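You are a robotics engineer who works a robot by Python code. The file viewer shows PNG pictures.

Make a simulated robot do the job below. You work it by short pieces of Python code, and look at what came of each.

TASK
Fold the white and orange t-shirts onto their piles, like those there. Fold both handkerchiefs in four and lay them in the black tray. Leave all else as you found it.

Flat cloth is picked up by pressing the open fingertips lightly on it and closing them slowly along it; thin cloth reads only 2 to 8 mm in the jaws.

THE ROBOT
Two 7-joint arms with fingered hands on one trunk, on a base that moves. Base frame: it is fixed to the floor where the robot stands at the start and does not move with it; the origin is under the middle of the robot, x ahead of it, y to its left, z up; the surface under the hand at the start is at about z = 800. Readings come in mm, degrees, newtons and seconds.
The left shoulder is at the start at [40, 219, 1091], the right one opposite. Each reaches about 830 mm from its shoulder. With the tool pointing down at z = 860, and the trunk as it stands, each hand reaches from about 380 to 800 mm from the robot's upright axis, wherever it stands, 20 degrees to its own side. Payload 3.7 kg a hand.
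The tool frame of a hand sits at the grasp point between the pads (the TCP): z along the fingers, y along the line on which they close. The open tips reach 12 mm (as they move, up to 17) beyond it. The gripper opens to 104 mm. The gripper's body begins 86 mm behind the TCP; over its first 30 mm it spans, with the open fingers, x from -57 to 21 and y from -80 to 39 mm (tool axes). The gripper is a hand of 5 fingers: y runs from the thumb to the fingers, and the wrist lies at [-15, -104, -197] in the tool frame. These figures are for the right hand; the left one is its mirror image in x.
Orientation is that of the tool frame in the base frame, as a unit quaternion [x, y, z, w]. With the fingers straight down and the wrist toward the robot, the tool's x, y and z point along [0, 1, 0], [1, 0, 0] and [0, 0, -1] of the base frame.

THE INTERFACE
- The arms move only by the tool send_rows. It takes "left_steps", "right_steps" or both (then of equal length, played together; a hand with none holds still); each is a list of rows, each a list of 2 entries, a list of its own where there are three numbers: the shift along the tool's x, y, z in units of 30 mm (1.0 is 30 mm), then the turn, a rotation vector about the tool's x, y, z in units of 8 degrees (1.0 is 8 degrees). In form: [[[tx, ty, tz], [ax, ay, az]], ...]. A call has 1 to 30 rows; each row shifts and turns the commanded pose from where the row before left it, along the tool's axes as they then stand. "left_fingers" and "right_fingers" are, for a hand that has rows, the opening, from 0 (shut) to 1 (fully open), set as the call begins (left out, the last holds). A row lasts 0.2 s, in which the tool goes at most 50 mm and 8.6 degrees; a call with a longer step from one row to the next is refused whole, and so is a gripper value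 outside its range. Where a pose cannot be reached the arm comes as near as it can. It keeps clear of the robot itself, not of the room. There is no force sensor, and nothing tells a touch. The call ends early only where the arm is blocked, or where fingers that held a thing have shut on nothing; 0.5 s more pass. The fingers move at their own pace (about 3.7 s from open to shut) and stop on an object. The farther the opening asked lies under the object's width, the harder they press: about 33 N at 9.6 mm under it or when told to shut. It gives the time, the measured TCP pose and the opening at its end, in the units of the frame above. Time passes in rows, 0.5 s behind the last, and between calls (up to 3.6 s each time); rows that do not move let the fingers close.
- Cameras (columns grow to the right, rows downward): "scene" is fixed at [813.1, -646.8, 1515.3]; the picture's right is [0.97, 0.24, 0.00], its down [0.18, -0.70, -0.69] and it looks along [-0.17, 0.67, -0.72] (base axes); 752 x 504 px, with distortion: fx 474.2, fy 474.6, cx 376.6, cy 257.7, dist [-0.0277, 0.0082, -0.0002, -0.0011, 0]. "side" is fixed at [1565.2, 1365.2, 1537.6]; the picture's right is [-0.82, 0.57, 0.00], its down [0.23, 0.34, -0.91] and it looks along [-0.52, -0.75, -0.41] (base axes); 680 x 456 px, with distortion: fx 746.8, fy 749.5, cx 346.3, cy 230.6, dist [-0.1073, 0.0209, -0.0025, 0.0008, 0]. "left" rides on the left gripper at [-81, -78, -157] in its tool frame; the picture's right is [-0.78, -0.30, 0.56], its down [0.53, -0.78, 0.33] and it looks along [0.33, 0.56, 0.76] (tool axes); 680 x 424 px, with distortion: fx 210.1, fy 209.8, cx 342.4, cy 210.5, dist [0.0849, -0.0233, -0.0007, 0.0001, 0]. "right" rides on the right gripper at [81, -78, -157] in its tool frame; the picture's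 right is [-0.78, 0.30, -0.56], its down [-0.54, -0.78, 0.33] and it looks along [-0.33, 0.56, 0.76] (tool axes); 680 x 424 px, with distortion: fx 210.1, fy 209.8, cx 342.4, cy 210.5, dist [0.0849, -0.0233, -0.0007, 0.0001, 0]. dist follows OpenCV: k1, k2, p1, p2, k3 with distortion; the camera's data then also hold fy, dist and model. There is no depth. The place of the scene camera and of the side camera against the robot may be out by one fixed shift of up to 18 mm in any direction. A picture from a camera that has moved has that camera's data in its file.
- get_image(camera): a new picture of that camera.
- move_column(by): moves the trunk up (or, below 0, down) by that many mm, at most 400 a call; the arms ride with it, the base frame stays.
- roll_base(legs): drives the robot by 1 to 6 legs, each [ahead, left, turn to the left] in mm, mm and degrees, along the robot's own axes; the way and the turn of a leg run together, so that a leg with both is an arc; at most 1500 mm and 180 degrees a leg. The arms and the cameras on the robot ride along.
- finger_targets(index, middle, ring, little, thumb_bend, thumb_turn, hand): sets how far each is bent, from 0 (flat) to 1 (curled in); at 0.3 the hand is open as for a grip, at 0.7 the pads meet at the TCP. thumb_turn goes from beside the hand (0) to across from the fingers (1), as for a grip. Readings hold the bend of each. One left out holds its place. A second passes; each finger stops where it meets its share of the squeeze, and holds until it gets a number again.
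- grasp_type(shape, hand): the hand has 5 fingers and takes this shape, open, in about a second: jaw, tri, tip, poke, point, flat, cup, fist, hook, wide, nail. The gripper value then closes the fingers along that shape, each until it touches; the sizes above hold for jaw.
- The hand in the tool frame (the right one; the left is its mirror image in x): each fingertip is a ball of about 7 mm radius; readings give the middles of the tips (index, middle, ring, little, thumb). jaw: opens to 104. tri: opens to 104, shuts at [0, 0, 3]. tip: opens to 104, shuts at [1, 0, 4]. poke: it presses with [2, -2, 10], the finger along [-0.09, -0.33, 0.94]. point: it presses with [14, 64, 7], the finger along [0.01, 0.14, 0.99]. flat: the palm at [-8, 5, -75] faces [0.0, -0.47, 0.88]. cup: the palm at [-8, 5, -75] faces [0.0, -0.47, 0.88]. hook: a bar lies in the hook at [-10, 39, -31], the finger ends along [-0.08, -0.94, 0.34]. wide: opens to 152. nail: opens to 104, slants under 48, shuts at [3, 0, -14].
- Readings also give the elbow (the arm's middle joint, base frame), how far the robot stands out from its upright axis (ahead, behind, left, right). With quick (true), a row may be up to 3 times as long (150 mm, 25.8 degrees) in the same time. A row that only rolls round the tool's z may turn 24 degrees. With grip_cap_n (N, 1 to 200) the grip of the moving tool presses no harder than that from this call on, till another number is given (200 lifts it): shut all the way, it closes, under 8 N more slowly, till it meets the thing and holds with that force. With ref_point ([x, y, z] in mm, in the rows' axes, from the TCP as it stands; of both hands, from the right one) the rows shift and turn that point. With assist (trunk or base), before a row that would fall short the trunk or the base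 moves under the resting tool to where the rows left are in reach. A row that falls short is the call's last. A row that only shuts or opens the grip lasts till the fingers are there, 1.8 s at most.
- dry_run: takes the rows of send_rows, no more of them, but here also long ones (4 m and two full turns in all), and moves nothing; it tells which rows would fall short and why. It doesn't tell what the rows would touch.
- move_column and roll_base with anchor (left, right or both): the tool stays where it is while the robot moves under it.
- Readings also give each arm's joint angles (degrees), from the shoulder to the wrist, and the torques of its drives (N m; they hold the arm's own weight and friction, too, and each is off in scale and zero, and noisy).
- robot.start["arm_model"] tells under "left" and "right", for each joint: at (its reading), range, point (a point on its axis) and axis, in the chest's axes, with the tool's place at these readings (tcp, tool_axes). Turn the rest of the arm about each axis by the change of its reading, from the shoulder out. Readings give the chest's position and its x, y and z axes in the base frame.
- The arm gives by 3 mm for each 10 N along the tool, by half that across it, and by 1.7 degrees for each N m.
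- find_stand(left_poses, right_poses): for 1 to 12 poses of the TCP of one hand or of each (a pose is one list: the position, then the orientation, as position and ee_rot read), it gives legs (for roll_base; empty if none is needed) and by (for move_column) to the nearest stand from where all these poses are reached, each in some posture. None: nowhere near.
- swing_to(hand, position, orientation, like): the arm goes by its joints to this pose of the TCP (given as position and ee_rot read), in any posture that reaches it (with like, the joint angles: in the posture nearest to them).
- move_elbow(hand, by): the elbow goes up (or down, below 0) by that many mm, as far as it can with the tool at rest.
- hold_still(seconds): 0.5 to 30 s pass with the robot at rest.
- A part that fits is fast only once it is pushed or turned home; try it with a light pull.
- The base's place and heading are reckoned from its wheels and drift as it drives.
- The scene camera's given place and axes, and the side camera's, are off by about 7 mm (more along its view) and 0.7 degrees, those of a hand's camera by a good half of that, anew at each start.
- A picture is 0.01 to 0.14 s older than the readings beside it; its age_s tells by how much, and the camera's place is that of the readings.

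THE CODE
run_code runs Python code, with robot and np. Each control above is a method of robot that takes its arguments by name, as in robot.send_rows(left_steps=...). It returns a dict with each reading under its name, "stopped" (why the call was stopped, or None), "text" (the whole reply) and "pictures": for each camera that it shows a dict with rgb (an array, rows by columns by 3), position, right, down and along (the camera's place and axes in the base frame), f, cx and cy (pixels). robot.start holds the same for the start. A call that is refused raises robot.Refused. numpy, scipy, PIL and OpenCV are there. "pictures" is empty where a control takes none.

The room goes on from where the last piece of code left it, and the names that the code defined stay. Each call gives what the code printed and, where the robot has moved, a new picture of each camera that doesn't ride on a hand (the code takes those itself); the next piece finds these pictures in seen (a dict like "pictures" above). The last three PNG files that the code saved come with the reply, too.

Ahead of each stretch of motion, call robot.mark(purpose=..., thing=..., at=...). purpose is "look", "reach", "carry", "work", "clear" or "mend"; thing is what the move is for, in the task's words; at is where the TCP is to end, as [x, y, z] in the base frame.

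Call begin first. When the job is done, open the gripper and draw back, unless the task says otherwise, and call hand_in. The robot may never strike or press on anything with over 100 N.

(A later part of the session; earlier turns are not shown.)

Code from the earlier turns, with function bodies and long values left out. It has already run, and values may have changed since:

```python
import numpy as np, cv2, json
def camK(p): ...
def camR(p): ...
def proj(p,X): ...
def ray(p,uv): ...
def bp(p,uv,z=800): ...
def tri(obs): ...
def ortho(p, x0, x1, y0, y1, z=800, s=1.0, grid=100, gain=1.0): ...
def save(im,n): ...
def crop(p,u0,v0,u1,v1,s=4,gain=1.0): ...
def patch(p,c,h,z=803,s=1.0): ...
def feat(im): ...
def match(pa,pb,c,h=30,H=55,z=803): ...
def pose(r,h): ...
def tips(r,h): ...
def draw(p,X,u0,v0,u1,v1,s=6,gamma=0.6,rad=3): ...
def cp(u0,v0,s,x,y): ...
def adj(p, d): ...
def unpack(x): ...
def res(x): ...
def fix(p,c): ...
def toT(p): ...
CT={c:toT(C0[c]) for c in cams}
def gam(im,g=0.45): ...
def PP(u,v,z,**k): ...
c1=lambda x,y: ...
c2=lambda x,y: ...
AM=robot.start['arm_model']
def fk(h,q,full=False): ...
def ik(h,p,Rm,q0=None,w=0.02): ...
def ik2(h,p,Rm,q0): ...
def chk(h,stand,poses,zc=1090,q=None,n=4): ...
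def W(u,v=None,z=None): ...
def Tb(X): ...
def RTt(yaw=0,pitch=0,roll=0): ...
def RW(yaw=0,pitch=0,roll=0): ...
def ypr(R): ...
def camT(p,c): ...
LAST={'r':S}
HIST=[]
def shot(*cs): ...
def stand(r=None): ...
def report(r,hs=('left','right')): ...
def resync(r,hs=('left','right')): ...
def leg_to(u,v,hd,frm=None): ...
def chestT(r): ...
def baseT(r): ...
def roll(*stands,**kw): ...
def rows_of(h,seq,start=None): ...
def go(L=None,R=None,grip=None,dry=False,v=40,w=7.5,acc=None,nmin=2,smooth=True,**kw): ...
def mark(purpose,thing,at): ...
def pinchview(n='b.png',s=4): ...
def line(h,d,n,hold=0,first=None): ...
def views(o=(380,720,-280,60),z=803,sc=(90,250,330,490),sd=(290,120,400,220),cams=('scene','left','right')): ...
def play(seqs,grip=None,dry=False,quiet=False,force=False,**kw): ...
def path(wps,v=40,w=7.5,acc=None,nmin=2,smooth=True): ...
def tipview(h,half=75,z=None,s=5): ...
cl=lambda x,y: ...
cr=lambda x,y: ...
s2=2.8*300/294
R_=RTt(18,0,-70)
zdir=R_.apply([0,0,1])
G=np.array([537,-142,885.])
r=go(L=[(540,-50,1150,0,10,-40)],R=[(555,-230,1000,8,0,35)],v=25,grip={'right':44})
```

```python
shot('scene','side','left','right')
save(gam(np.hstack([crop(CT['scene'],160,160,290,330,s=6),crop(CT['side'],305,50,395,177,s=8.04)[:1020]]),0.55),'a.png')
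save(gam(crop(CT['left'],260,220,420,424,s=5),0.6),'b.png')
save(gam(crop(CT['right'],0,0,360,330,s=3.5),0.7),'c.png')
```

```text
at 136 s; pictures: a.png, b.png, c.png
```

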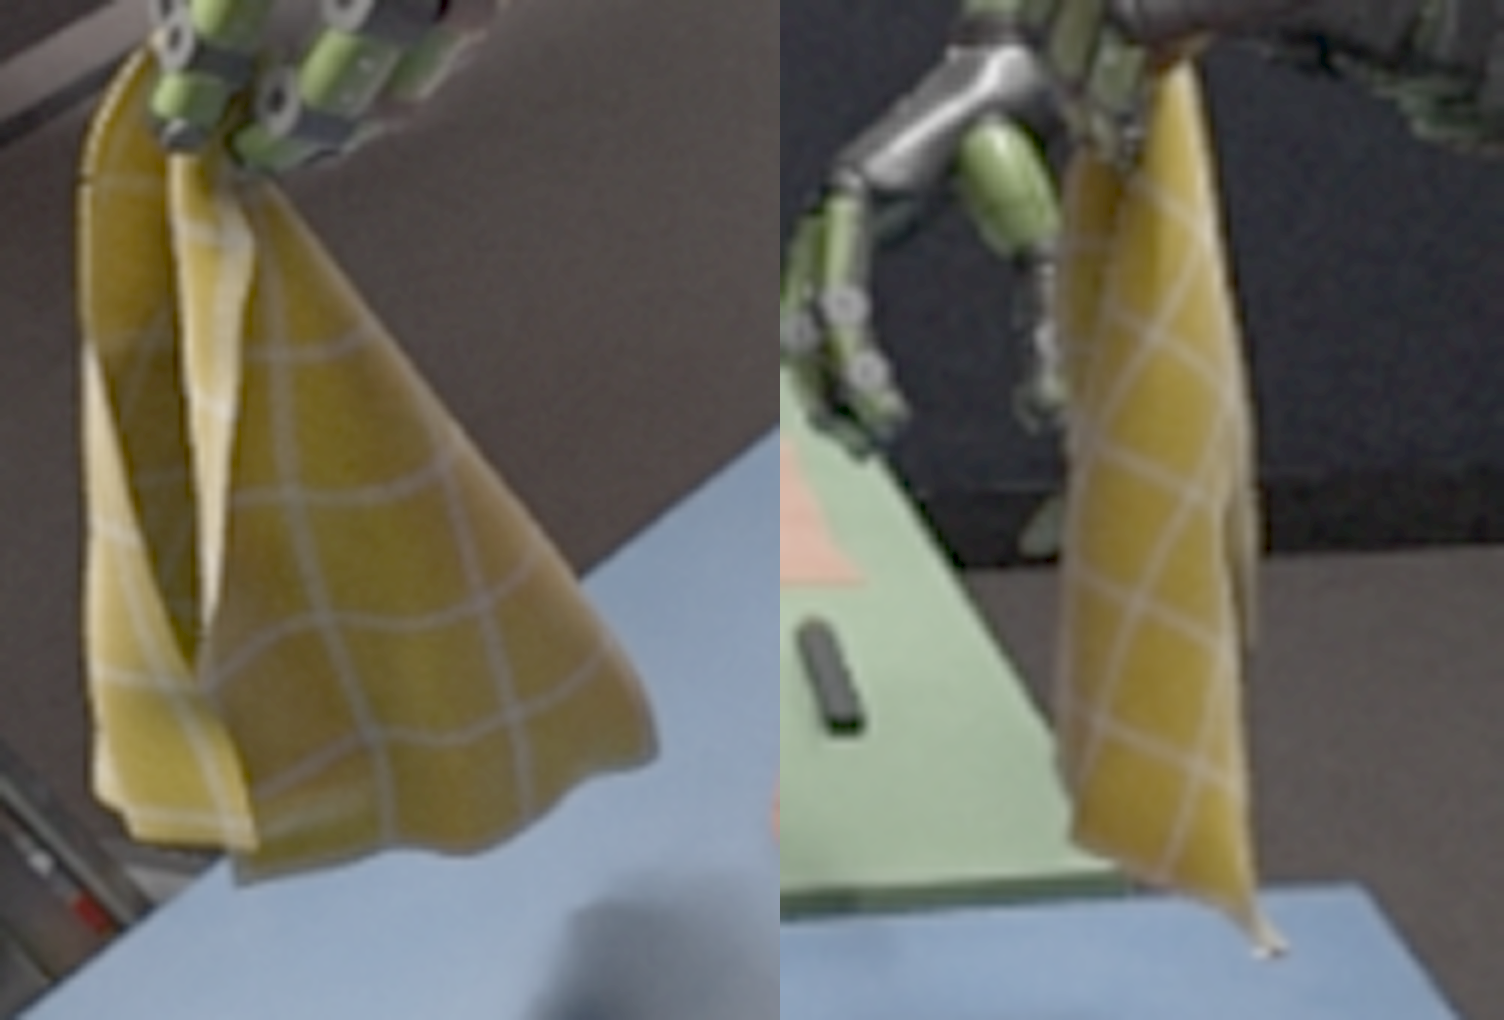

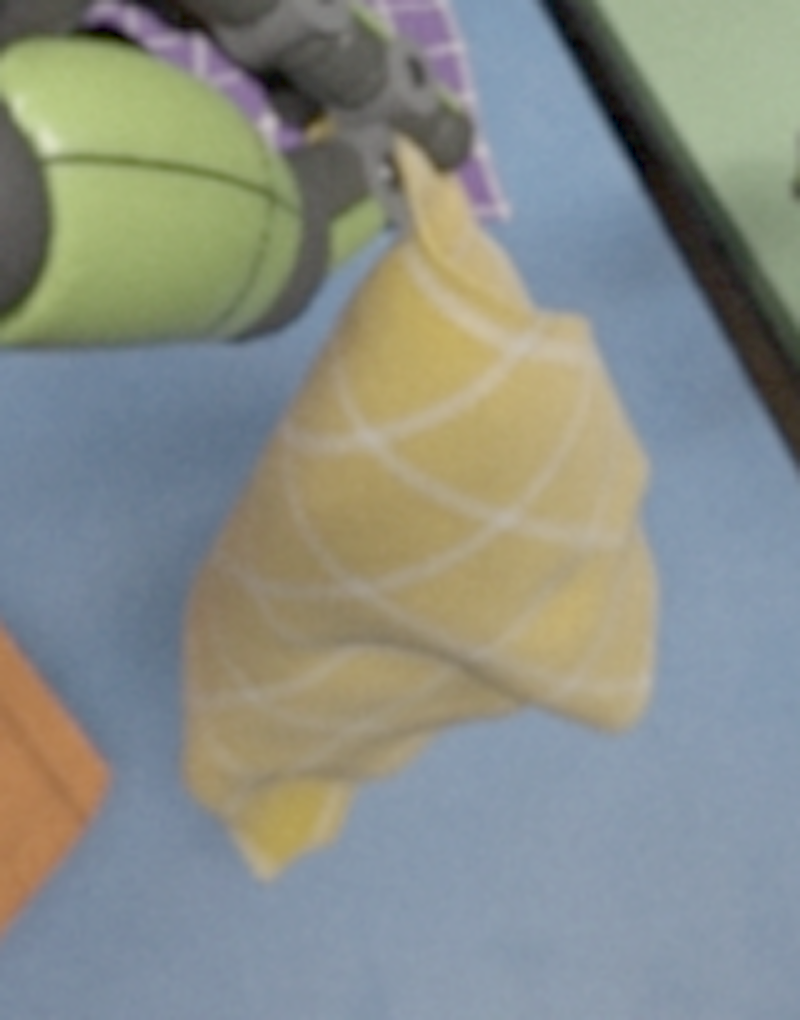

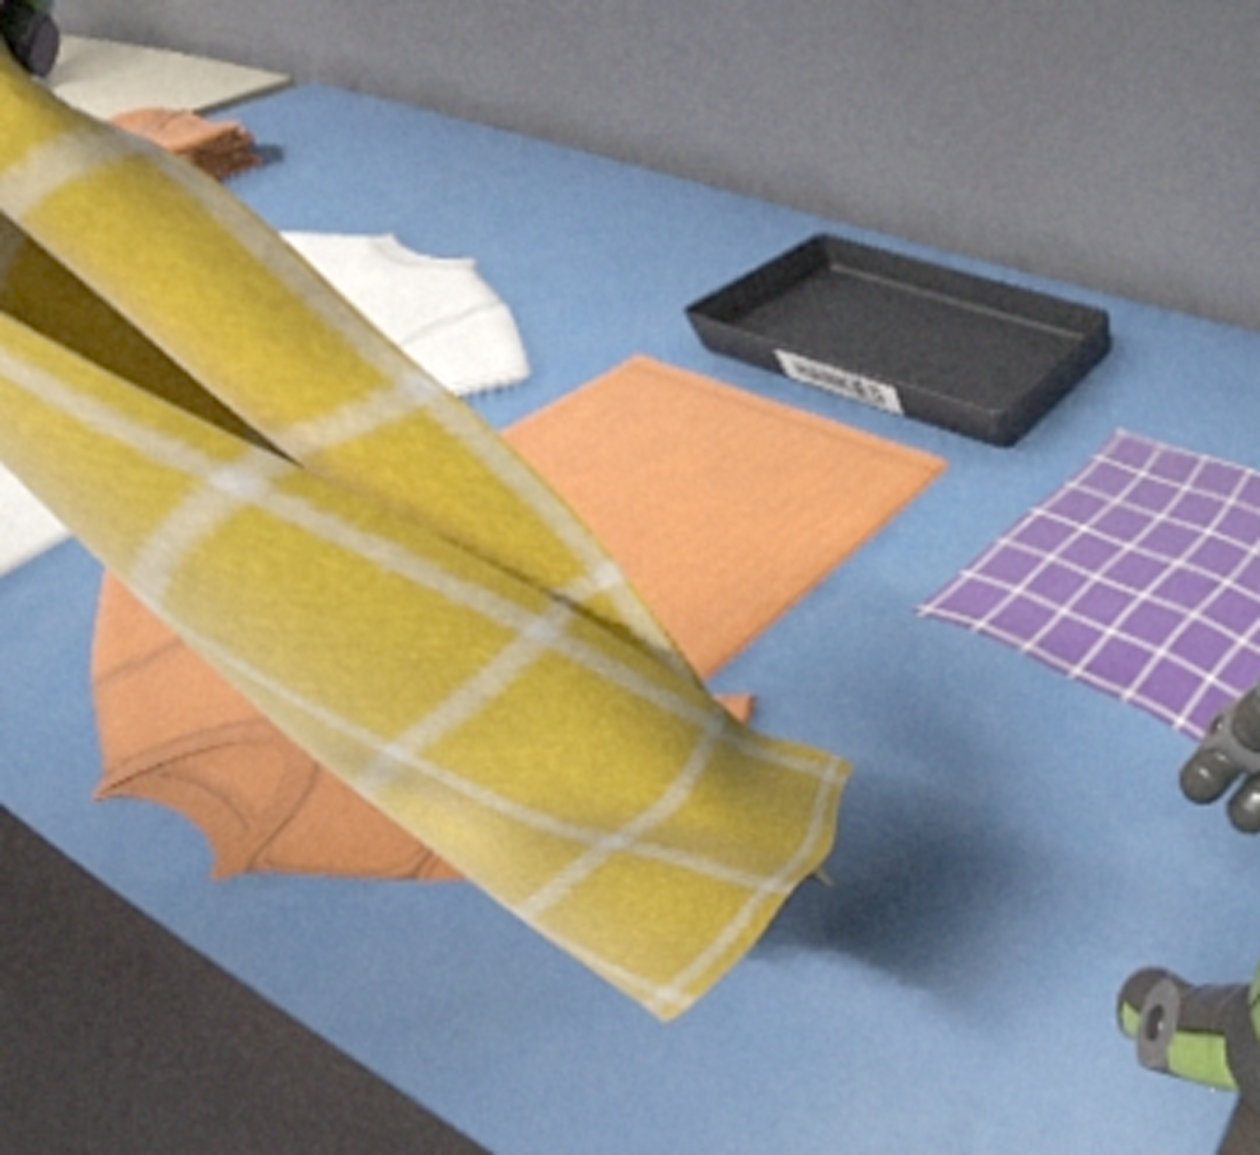

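```python
cs=lambda x,y:cp(160,160,6,x,y); cr=lambda x,y:cp(0,0,3.5,x,y)
for n,a,b in[('P',(255,848),(848,765)),('Q',(237,885),(830,882)),('P cross',(236,826),(833,770)),('up1',(195,690),(715,722)),('up2',(132,541),(550,628)),('line2 bottom',(135,825),(765,885)),('line3',(100,790),(665,998))]:
    print(n,tri([(CT['scene'],cs(*a)),(CT['right'],cr(*b))]))
p1=CT['right']; shot('scene','right')
save(gam(np.hstack([crop(p1,170,180,270,300,s=7),crop(CT['right'],170,180,270,300,s=7)]),0.7),'c.png')
```

```text
P (array([ 553.93, -107.71,  974.75]), [2.107917115956718, 2.1079171159567407])
Q (array([ 527.34, -104.63,  936.39]), [2.2407519992062253, 2.240751999206365])
P cross (array([ 548.96, -108.  ,  979.22]), [2.419328310501316, 2.4193283105012937])
up1 (array([ 536.85,  -98.44, 1012.8 ]), [1.4308344755212217, 1.4308344755209867])
up2 (array([ 527.52,  -94.14, 1054.46]), [0.6354872394859372, 0.6354872394858672])
line2 bottom (array([ 514.31, -113.7 ,  966.59]), [2.1820447047208518, 2.1820447047209957])
line3 (array([ 479.88, -103.96,  949.16]), [4.36689986776484, 4.366899867764949])
at 136 s; pictures: c.png
```

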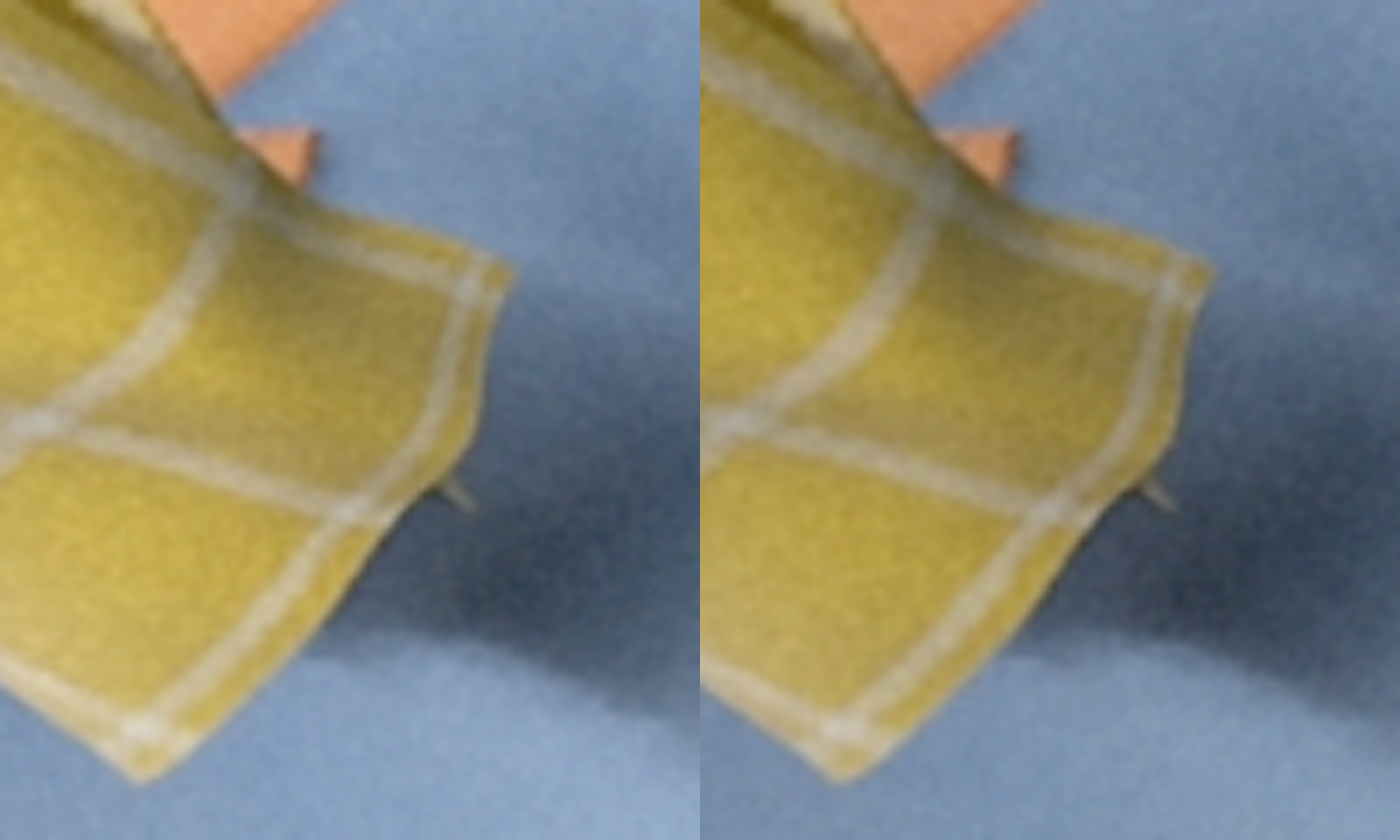

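```python
import inspect
shot('scene','side','left','right')
save(CT['scene']['rgb'],'a.png') if isinstance(CT['scene'],dict) else None
```

```text
at 136 s; pictures: a.png
```

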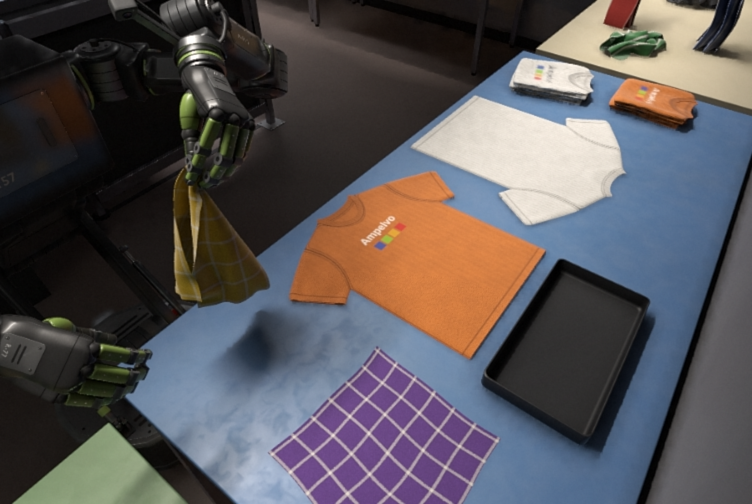

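```python
A=gam(crop(CT['scene'],120,130,300,330,s=4),0.7); 
B=gam(CT['side']['rgb'],0.8)
save(A,'a.png'); save(np.vstack([gam(cv2.resize(CT['right']['rgb'],None,fx=2,fy=2,interpolation=cv2.INTER_CUBIC),0.6)]),'b.png'); save(cv2.resize(B,None,fx=2,fy=2,interpolation=cv2.INTER_CUBIC),'c.png')
for n,X in (('P',(554,-108,975)),('Q',(527,-105,936))):
    print(n,{c:proj(CT[c],np.array([X],float)).round(0) for c in ('scene','side','right','left')})
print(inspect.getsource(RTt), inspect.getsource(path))
```

```text
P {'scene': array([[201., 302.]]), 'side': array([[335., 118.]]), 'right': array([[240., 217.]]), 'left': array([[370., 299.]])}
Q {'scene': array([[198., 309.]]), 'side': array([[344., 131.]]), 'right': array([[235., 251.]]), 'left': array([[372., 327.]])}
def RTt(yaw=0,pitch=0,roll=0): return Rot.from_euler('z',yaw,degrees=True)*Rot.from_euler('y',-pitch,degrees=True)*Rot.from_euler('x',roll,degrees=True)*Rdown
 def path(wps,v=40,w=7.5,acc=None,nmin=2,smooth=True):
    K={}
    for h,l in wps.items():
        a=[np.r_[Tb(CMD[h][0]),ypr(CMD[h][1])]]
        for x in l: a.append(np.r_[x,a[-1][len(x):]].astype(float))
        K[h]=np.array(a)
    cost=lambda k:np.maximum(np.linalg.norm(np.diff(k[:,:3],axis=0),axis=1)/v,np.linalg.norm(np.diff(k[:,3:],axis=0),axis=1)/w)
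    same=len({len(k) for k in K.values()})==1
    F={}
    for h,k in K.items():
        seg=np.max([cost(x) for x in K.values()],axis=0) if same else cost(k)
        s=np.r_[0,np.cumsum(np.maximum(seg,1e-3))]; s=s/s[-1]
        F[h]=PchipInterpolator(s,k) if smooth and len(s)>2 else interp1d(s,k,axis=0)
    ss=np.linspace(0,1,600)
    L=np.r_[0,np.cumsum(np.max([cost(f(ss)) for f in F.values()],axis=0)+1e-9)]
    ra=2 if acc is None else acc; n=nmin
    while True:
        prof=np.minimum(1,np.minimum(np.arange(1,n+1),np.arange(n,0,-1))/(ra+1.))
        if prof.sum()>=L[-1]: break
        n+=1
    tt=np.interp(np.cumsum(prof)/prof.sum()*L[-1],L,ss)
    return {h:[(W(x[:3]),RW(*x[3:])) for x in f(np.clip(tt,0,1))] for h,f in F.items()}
at 136 s; pictures: a.png, b.png, c.png
```

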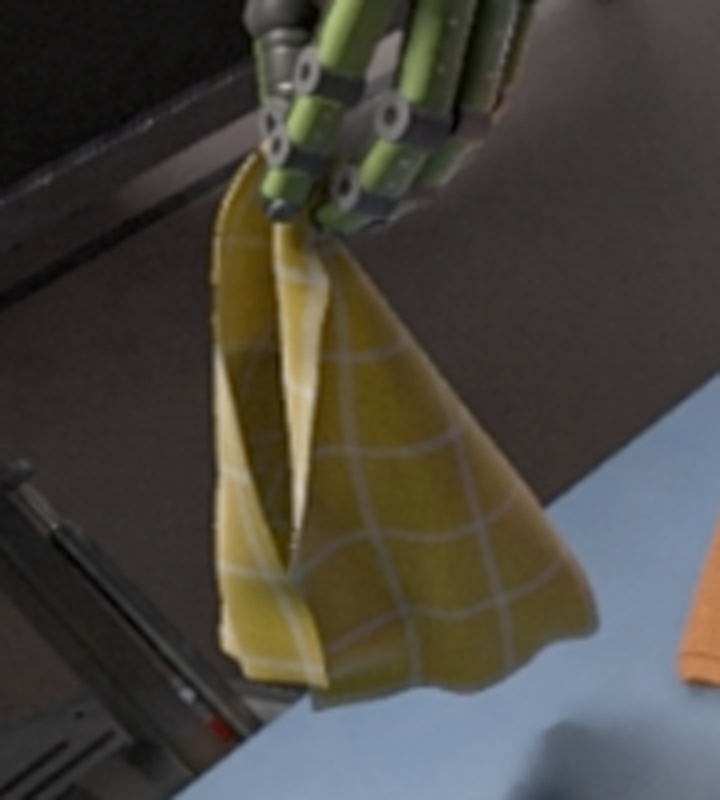

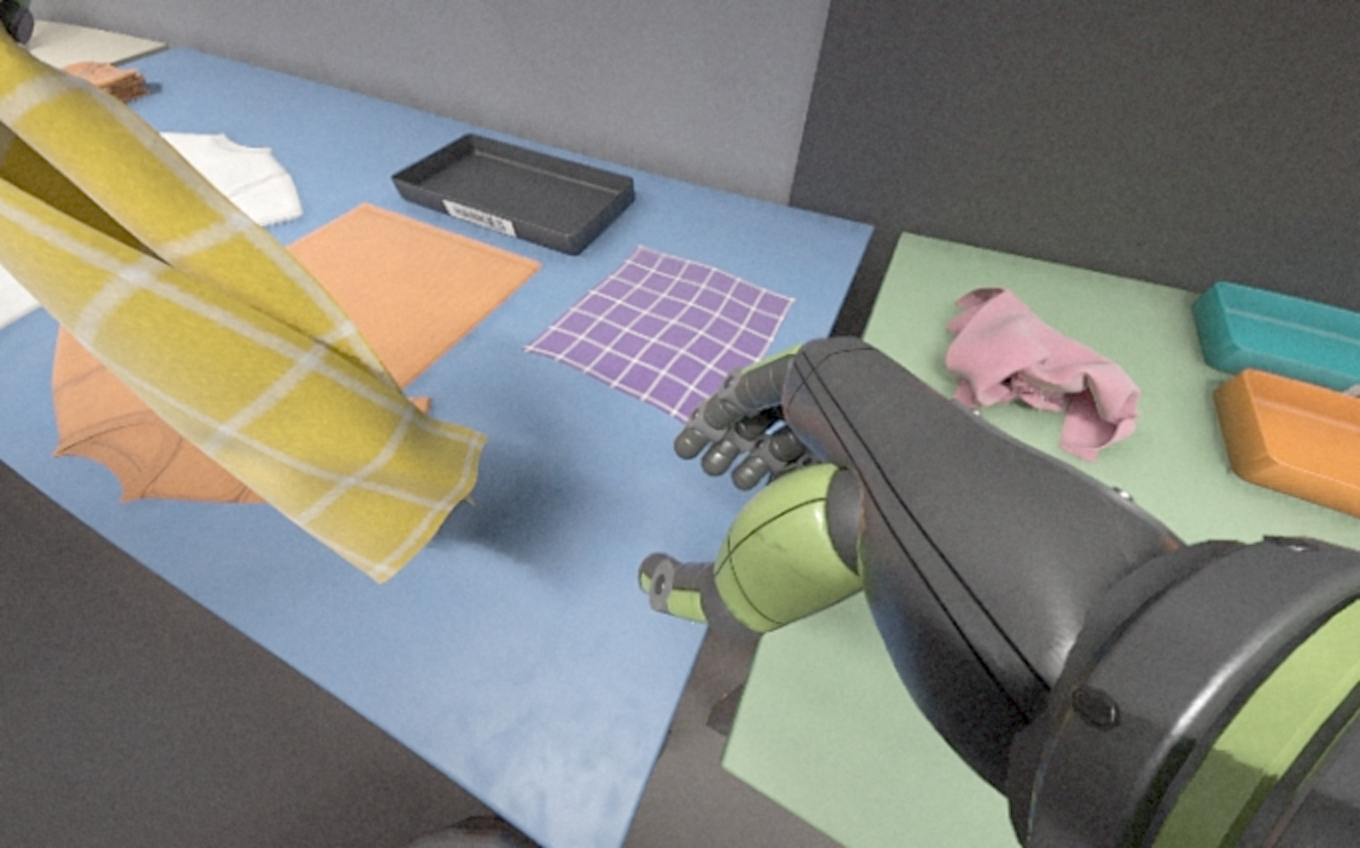

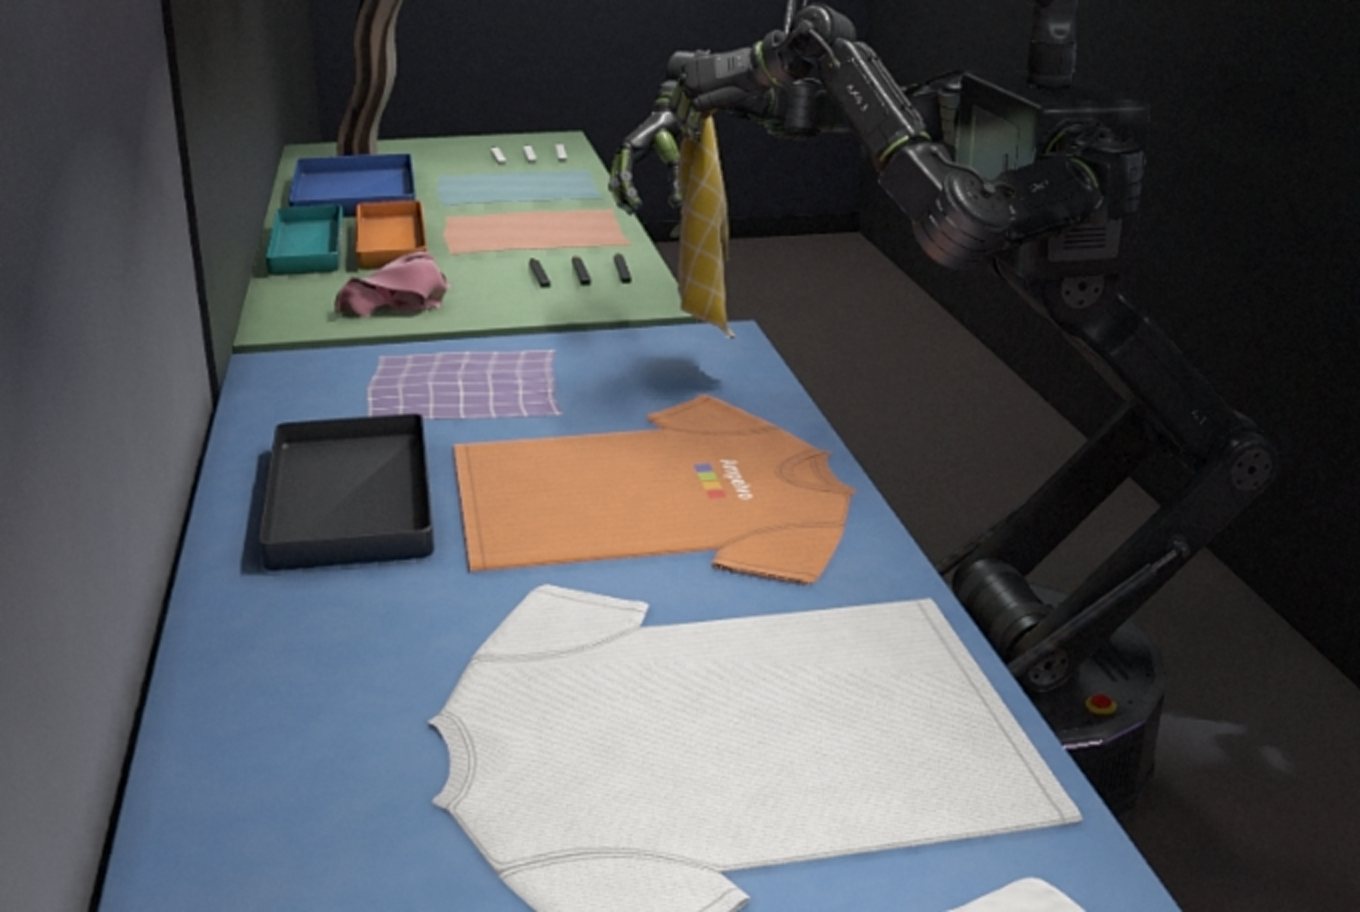

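```python
save(gam(crop(CT['left'],280,200,480,400,s=5),0.6),'a.png')
print(np.round(LAST['r']['right_joint angles']), np.round(LAST['r']['left_joint angles']))
st=stand(LAST['r'])
for ro in (60,70,80):
    for yw in (0,10):
        chk('right',st,[(527,-150,950,yw,0,ro),(527,-88,935,yw,0,ro)],q=LAST['r']['right_joint angles'])
print(AM['right']['range'],AM['left']['range'])
```

```text
[  79.   48.  -63.   95.  -95.   60. -131.] [ 88.  36. -51. 101.  69. -72.  71.]
r (527, -150, 950, 0, 0, 60) err 0(0) mm 0 deg [  61   48  -63  107 -113   34 -102] el [ 241 -442  991] wr [ 431 -224 1036]
r (527, -88, 935, 0, 0, 60) err 0(0) mm 0 deg [  65   40  -70  105 -128   33  -87] el [ 273 -406  988] wr [ 432 -162 1021]
r (527, -150, 950, 10, 0, 60) err 0(0) mm 0 deg [  63   46  -62   98  -87   35 -131] el [ 249 -435  993] wr [ 464 -239 1036]
r (527, -88, 935, 10, 0, 60) err 0(0) mm 0 deg [  68   39  -73   97  -99   29 -117] el [ 280 -405 1001] wr [ 464 -177 1021]
r (527, -150, 950, 0, 0, 70) err 0(0) mm 0 deg [  57   49  -62  105 -107   22 -106] el [ 229 -446  977] wr [ 431 -236 1003]
r (527, -88, 935, 0, 0, 70) err 0(0) mm 0 deg [  58   40  -67  104 -129   23  -86] el [ 259 -410  965] wr [ 432 -174  988]
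r (527, -150, 950, 10, 0, 70) err 0(0) mm 0 deg [  56   46  -58   96  -75   30 -141] el [ 238 -433  970] wr [ 466 -251 1003]
r (527, -88, 935, 10, 0, 70) err 0(0) mm 0 deg [  66   40  -75   95  -81   19 -131] el [ 272 -409  991] wr [ 466 -189  988]
r (527, -150, 950, 0, 0, 80) err 0(0) mm 0 deg [  53   49  -63  103  -89   11 -120] el [ 221 -446  965] wr [ 431 -242  970]
r (527, -88, 935, 0, 0, 80) err 0(0) mm 0 deg [  50   39  -62  101 -123   14  -92] el [ 243 -404  933] wr [ 432 -180  954]
r (527, -150, 950, 10, 0, 80) err 0(0) mm 0 deg [  47   43  -50   93  -63   29 -152] el [ 227 -422  936] wr [ 467 -258  970]
r (527, -88, 935, 10, 0, 80) err 0(0) mm 0 deg [  57   39  -67   93  -60   17 -152] el [ 259 -402  955] wr [ 467 -196  955]
[[-66.0, 170.0], [-23.0, 147.0], [-147.0, 147.0], [2.0, 144.0], [-164.0, 164.0], [-115.0, 115.0], [-172.0, 172.0]] [[-66.0, 170.0], [-23.0, 147.0], [-147.0, 147.0], [2.0, 144.0], [-164.0, 164.0], [-115.0, 115.0], [-172.0, 172.0]]
at 136 s; pictures: a.png
```

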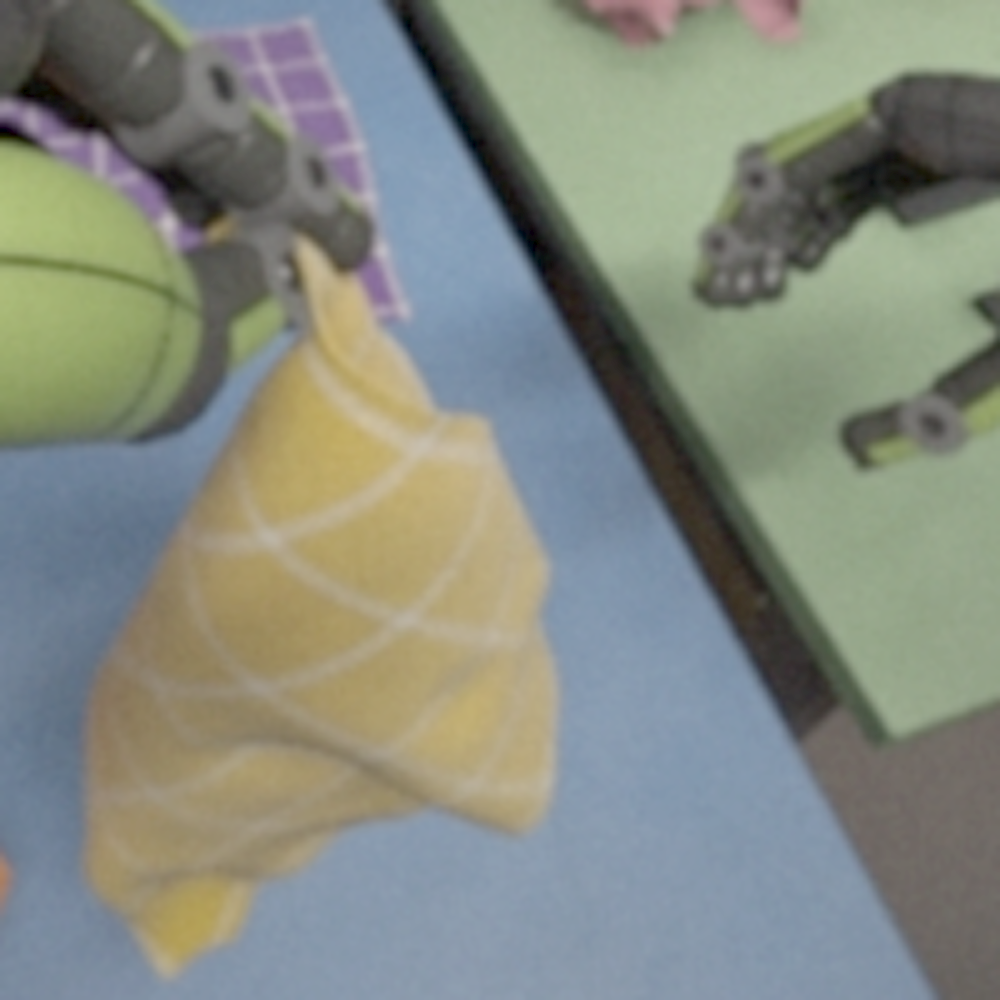

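```python
mark('reach','yellow handkerchief',(527,-88,933))
go(R=[(535,-190,955,3,0,62),(527,-135,941,0,0,75)],v=35)
shot('scene','side','left','right')
save(gam(crop(CT['scene'],120,200,280,360,s=5),0.7),'a.png'); save(gam(crop(CT['right'],200,100,440,340,s=4),0.7),'b.png'); save(gam(crop(CT['left'],300,220,480,400,s=5),0.6),'c.png')
for n,X in (('P',(554,-108,975)),('Q',(527,-105,936))):
    print(n,{c:proj(CT[c],np.array([X],float)).round(0) for c in ('scene','side','right','left')})
```

```text
right [ 526.7 -134.9  941.5] ypr [ 0.1  0.2 75.2] dev [-0.3  0.1  0.5] grip 43.2 q [  51   46  -59  105 -109   18 -105] tipz [946.4 929.9 915.1 904.5 940.9]
t 137.9 stand [ -10.1 -106.9    0.3] chest z 1090.7
P {'scene': array([[201., 302.]]), 'side': array([[335., 118.]]), 'right': array([[307., 210.]]), 'left': array([[370., 299.]])}
Q {'scene': array([[198., 309.]]), 'side': array([[344., 131.]]), 'right': array([[322., 255.]]), 'left': array([[373., 327.]])}
at 138 s; pictures: scene, side, a.png, b.png, c.png
```

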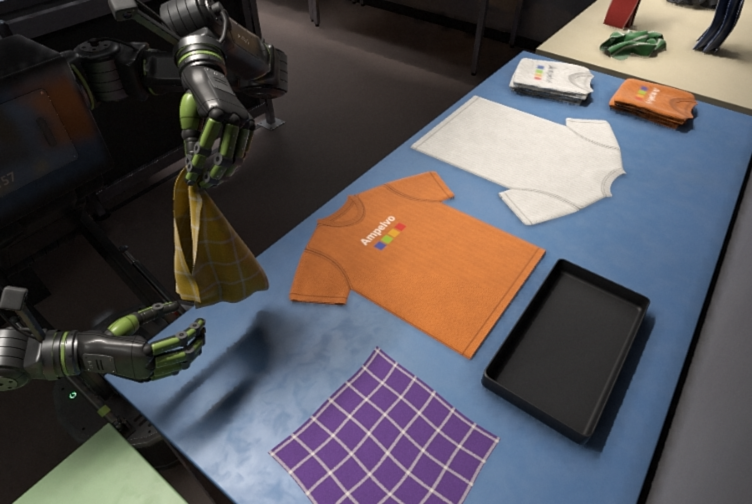

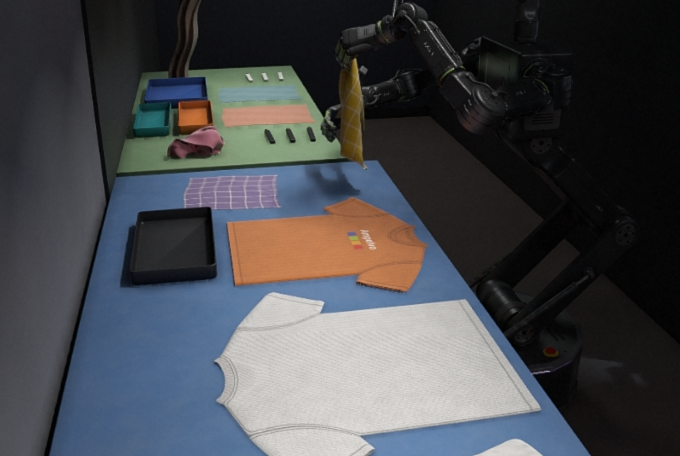

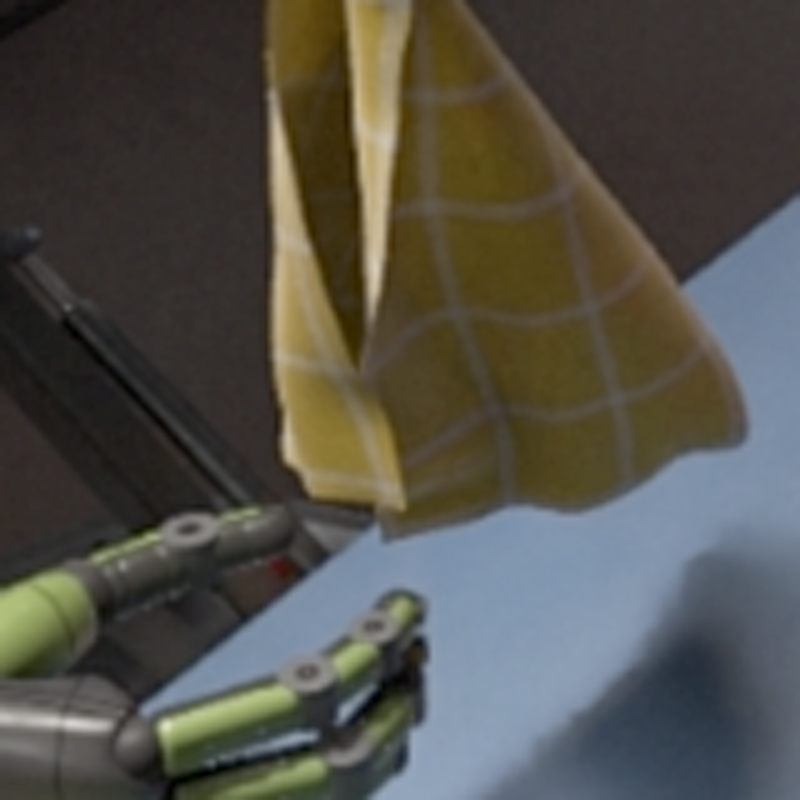

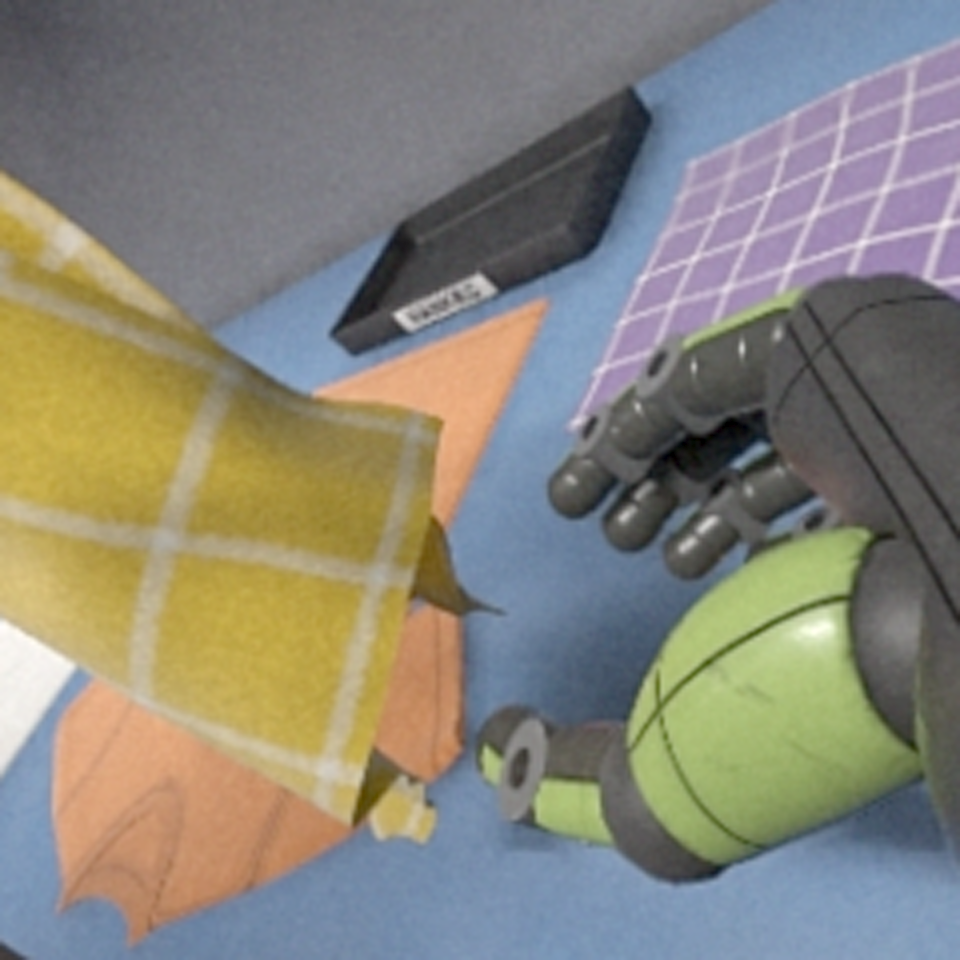

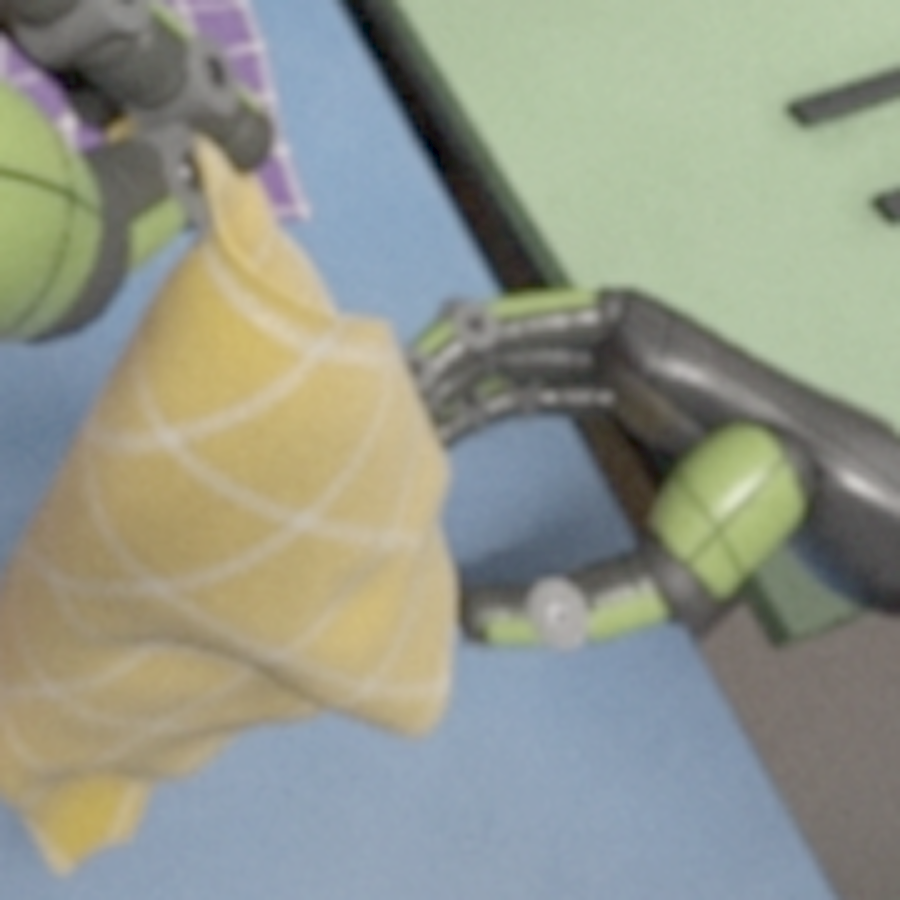

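```python
old=[c for n,_,c in HIST if n=='right'][-2]
print(tri([(old,(237,251)),(CT['right'],cp(200,100,4,500,612)),(CT['scene'],cp(120,200,5,385,540))]))
go(R=[(529,-108,937,0,0,79),(531,-91,943,0,0,80)],v=15)
shot('scene','side','left','right')
save(gam(crop(CT['scene'],140,240,260,360,s=7),0.7),'a.png'); save(gam(crop(CT['right'],250,150,430,330,s=5),0.7),'b.png')
```

```text
(array([ 527.98, -108.48,  939.1 ]), [0.4015506666759144, 2.122251262022657, 2.4626099765113927])
right [531.  -91.7 943. ] ypr [ 0.2 -0.1 80. ] dev [ 0.  -0.7  0. ] grip 43.2 q [  47   38  -56  102 -118   18 -100] tipz [948.1 931.4 915.9 904.1 942.9]
t 139.8 stand [ -10.1 -106.9    0.3] chest z 1090.7
at 140 s; pictures: scene, side, a.png, b.png
```

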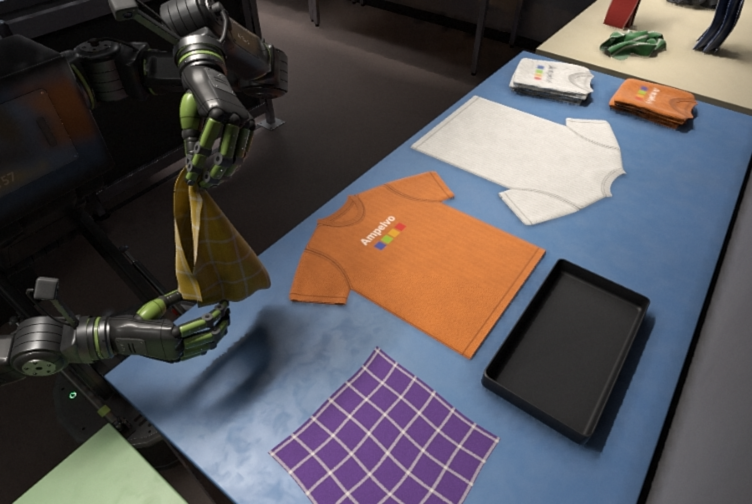

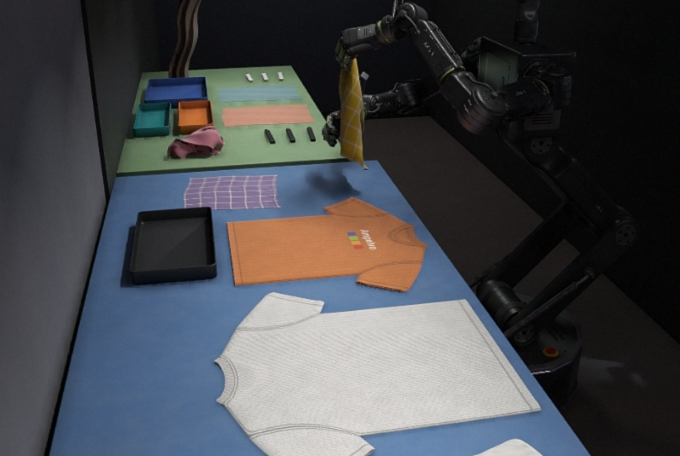

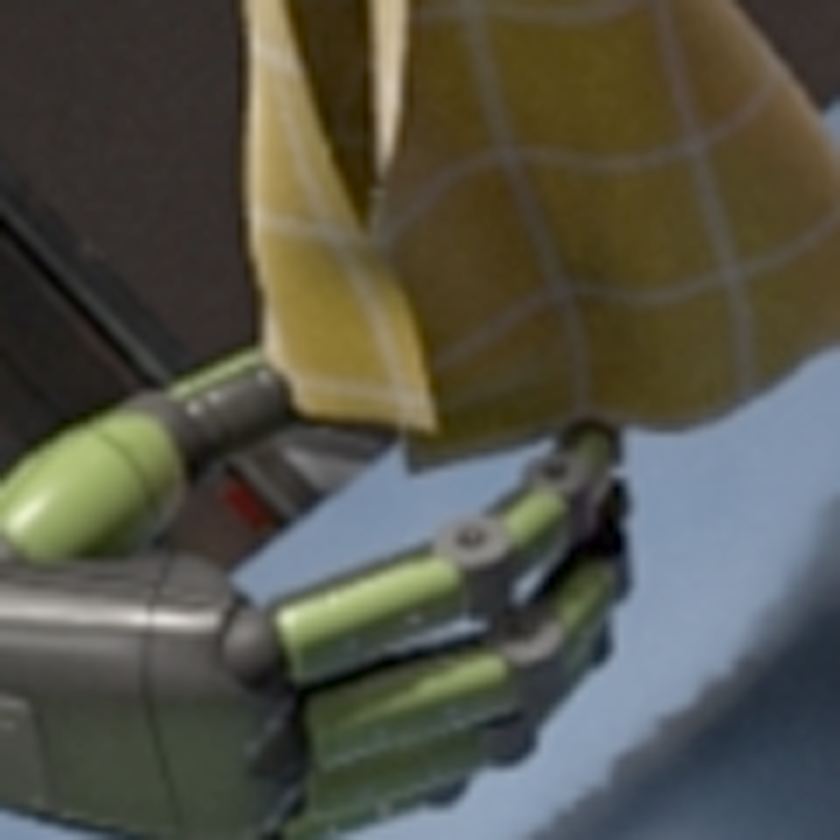

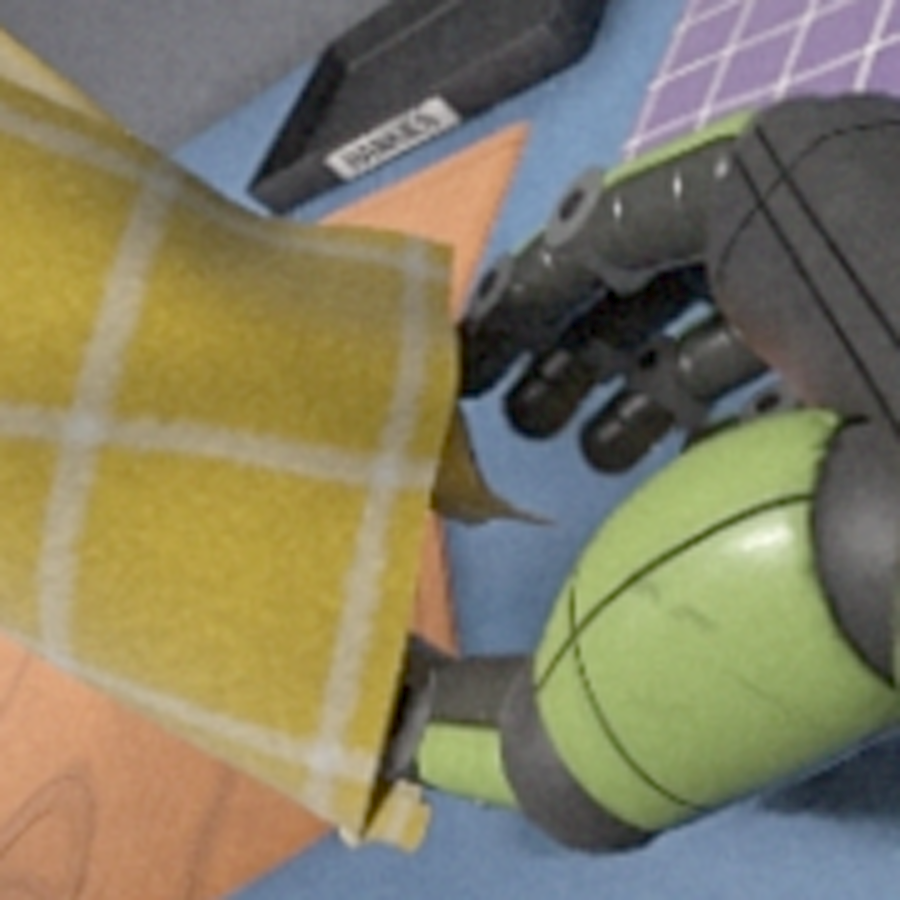

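```python
mark('reach','yellow handkerchief',(532,-91,948))
r=play({'right':line('right',(1,0,5),2,hold=6)},grip=0)
shot('scene','side','left','right')
print([k for k in r.keys()])
p,R=pose(r,'right'); print(R.inv().apply(tips(r,'right')-p).round(1))
save(gam(crop(CT['scene'],140,240,260,360,s=7),0.7),'a.png'); save(gam(crop(CT['right'],250,150,430,330,s=5),0.7),'b.png')
```

```text
right [531.4 -91.4 947.9] ypr [ 0.2  0.  80.1] dev [-0.6 -0.4 -0.1] grip 0.0 q [  47   38  -55  103 -118   19  -99] tipz [954.4 936.4 920.  908.  947.3]
t 142.0 stand [ -10.1 -106.9    0.3] chest z 1090.7
['stopped', 'text', 'clock', 'left_position', 'left_ee_rot', 'left_grip_width', 'left_shape', 'left_bend', 'left_fingertips', 'left_joint angles', 'left_joint torques', 'left_elbow', 'right_position', 'right_ee_rot', 'right_grip_width', 'right_shape', 'right_bend', 'right_fingertips', 'right_joint angles', 'right_joint torques', 'right_elbow', "right joints allow a turn about the tool's z of", 'trunk travel left (down, up)', 'robot x, y, heading', 'stands out', 'chest position', 'chest axes', 'pictures']
[[  7.3   4.3   4.2]
 [-10.7   2.6   5.5]
 [-28.3  -0.1  -0. ]
 [-42.6   2.2 -12.1]
 [  0.1  -5.8   3.8]]
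at 142 s; pictures: scene, side, a.png, b.png
```

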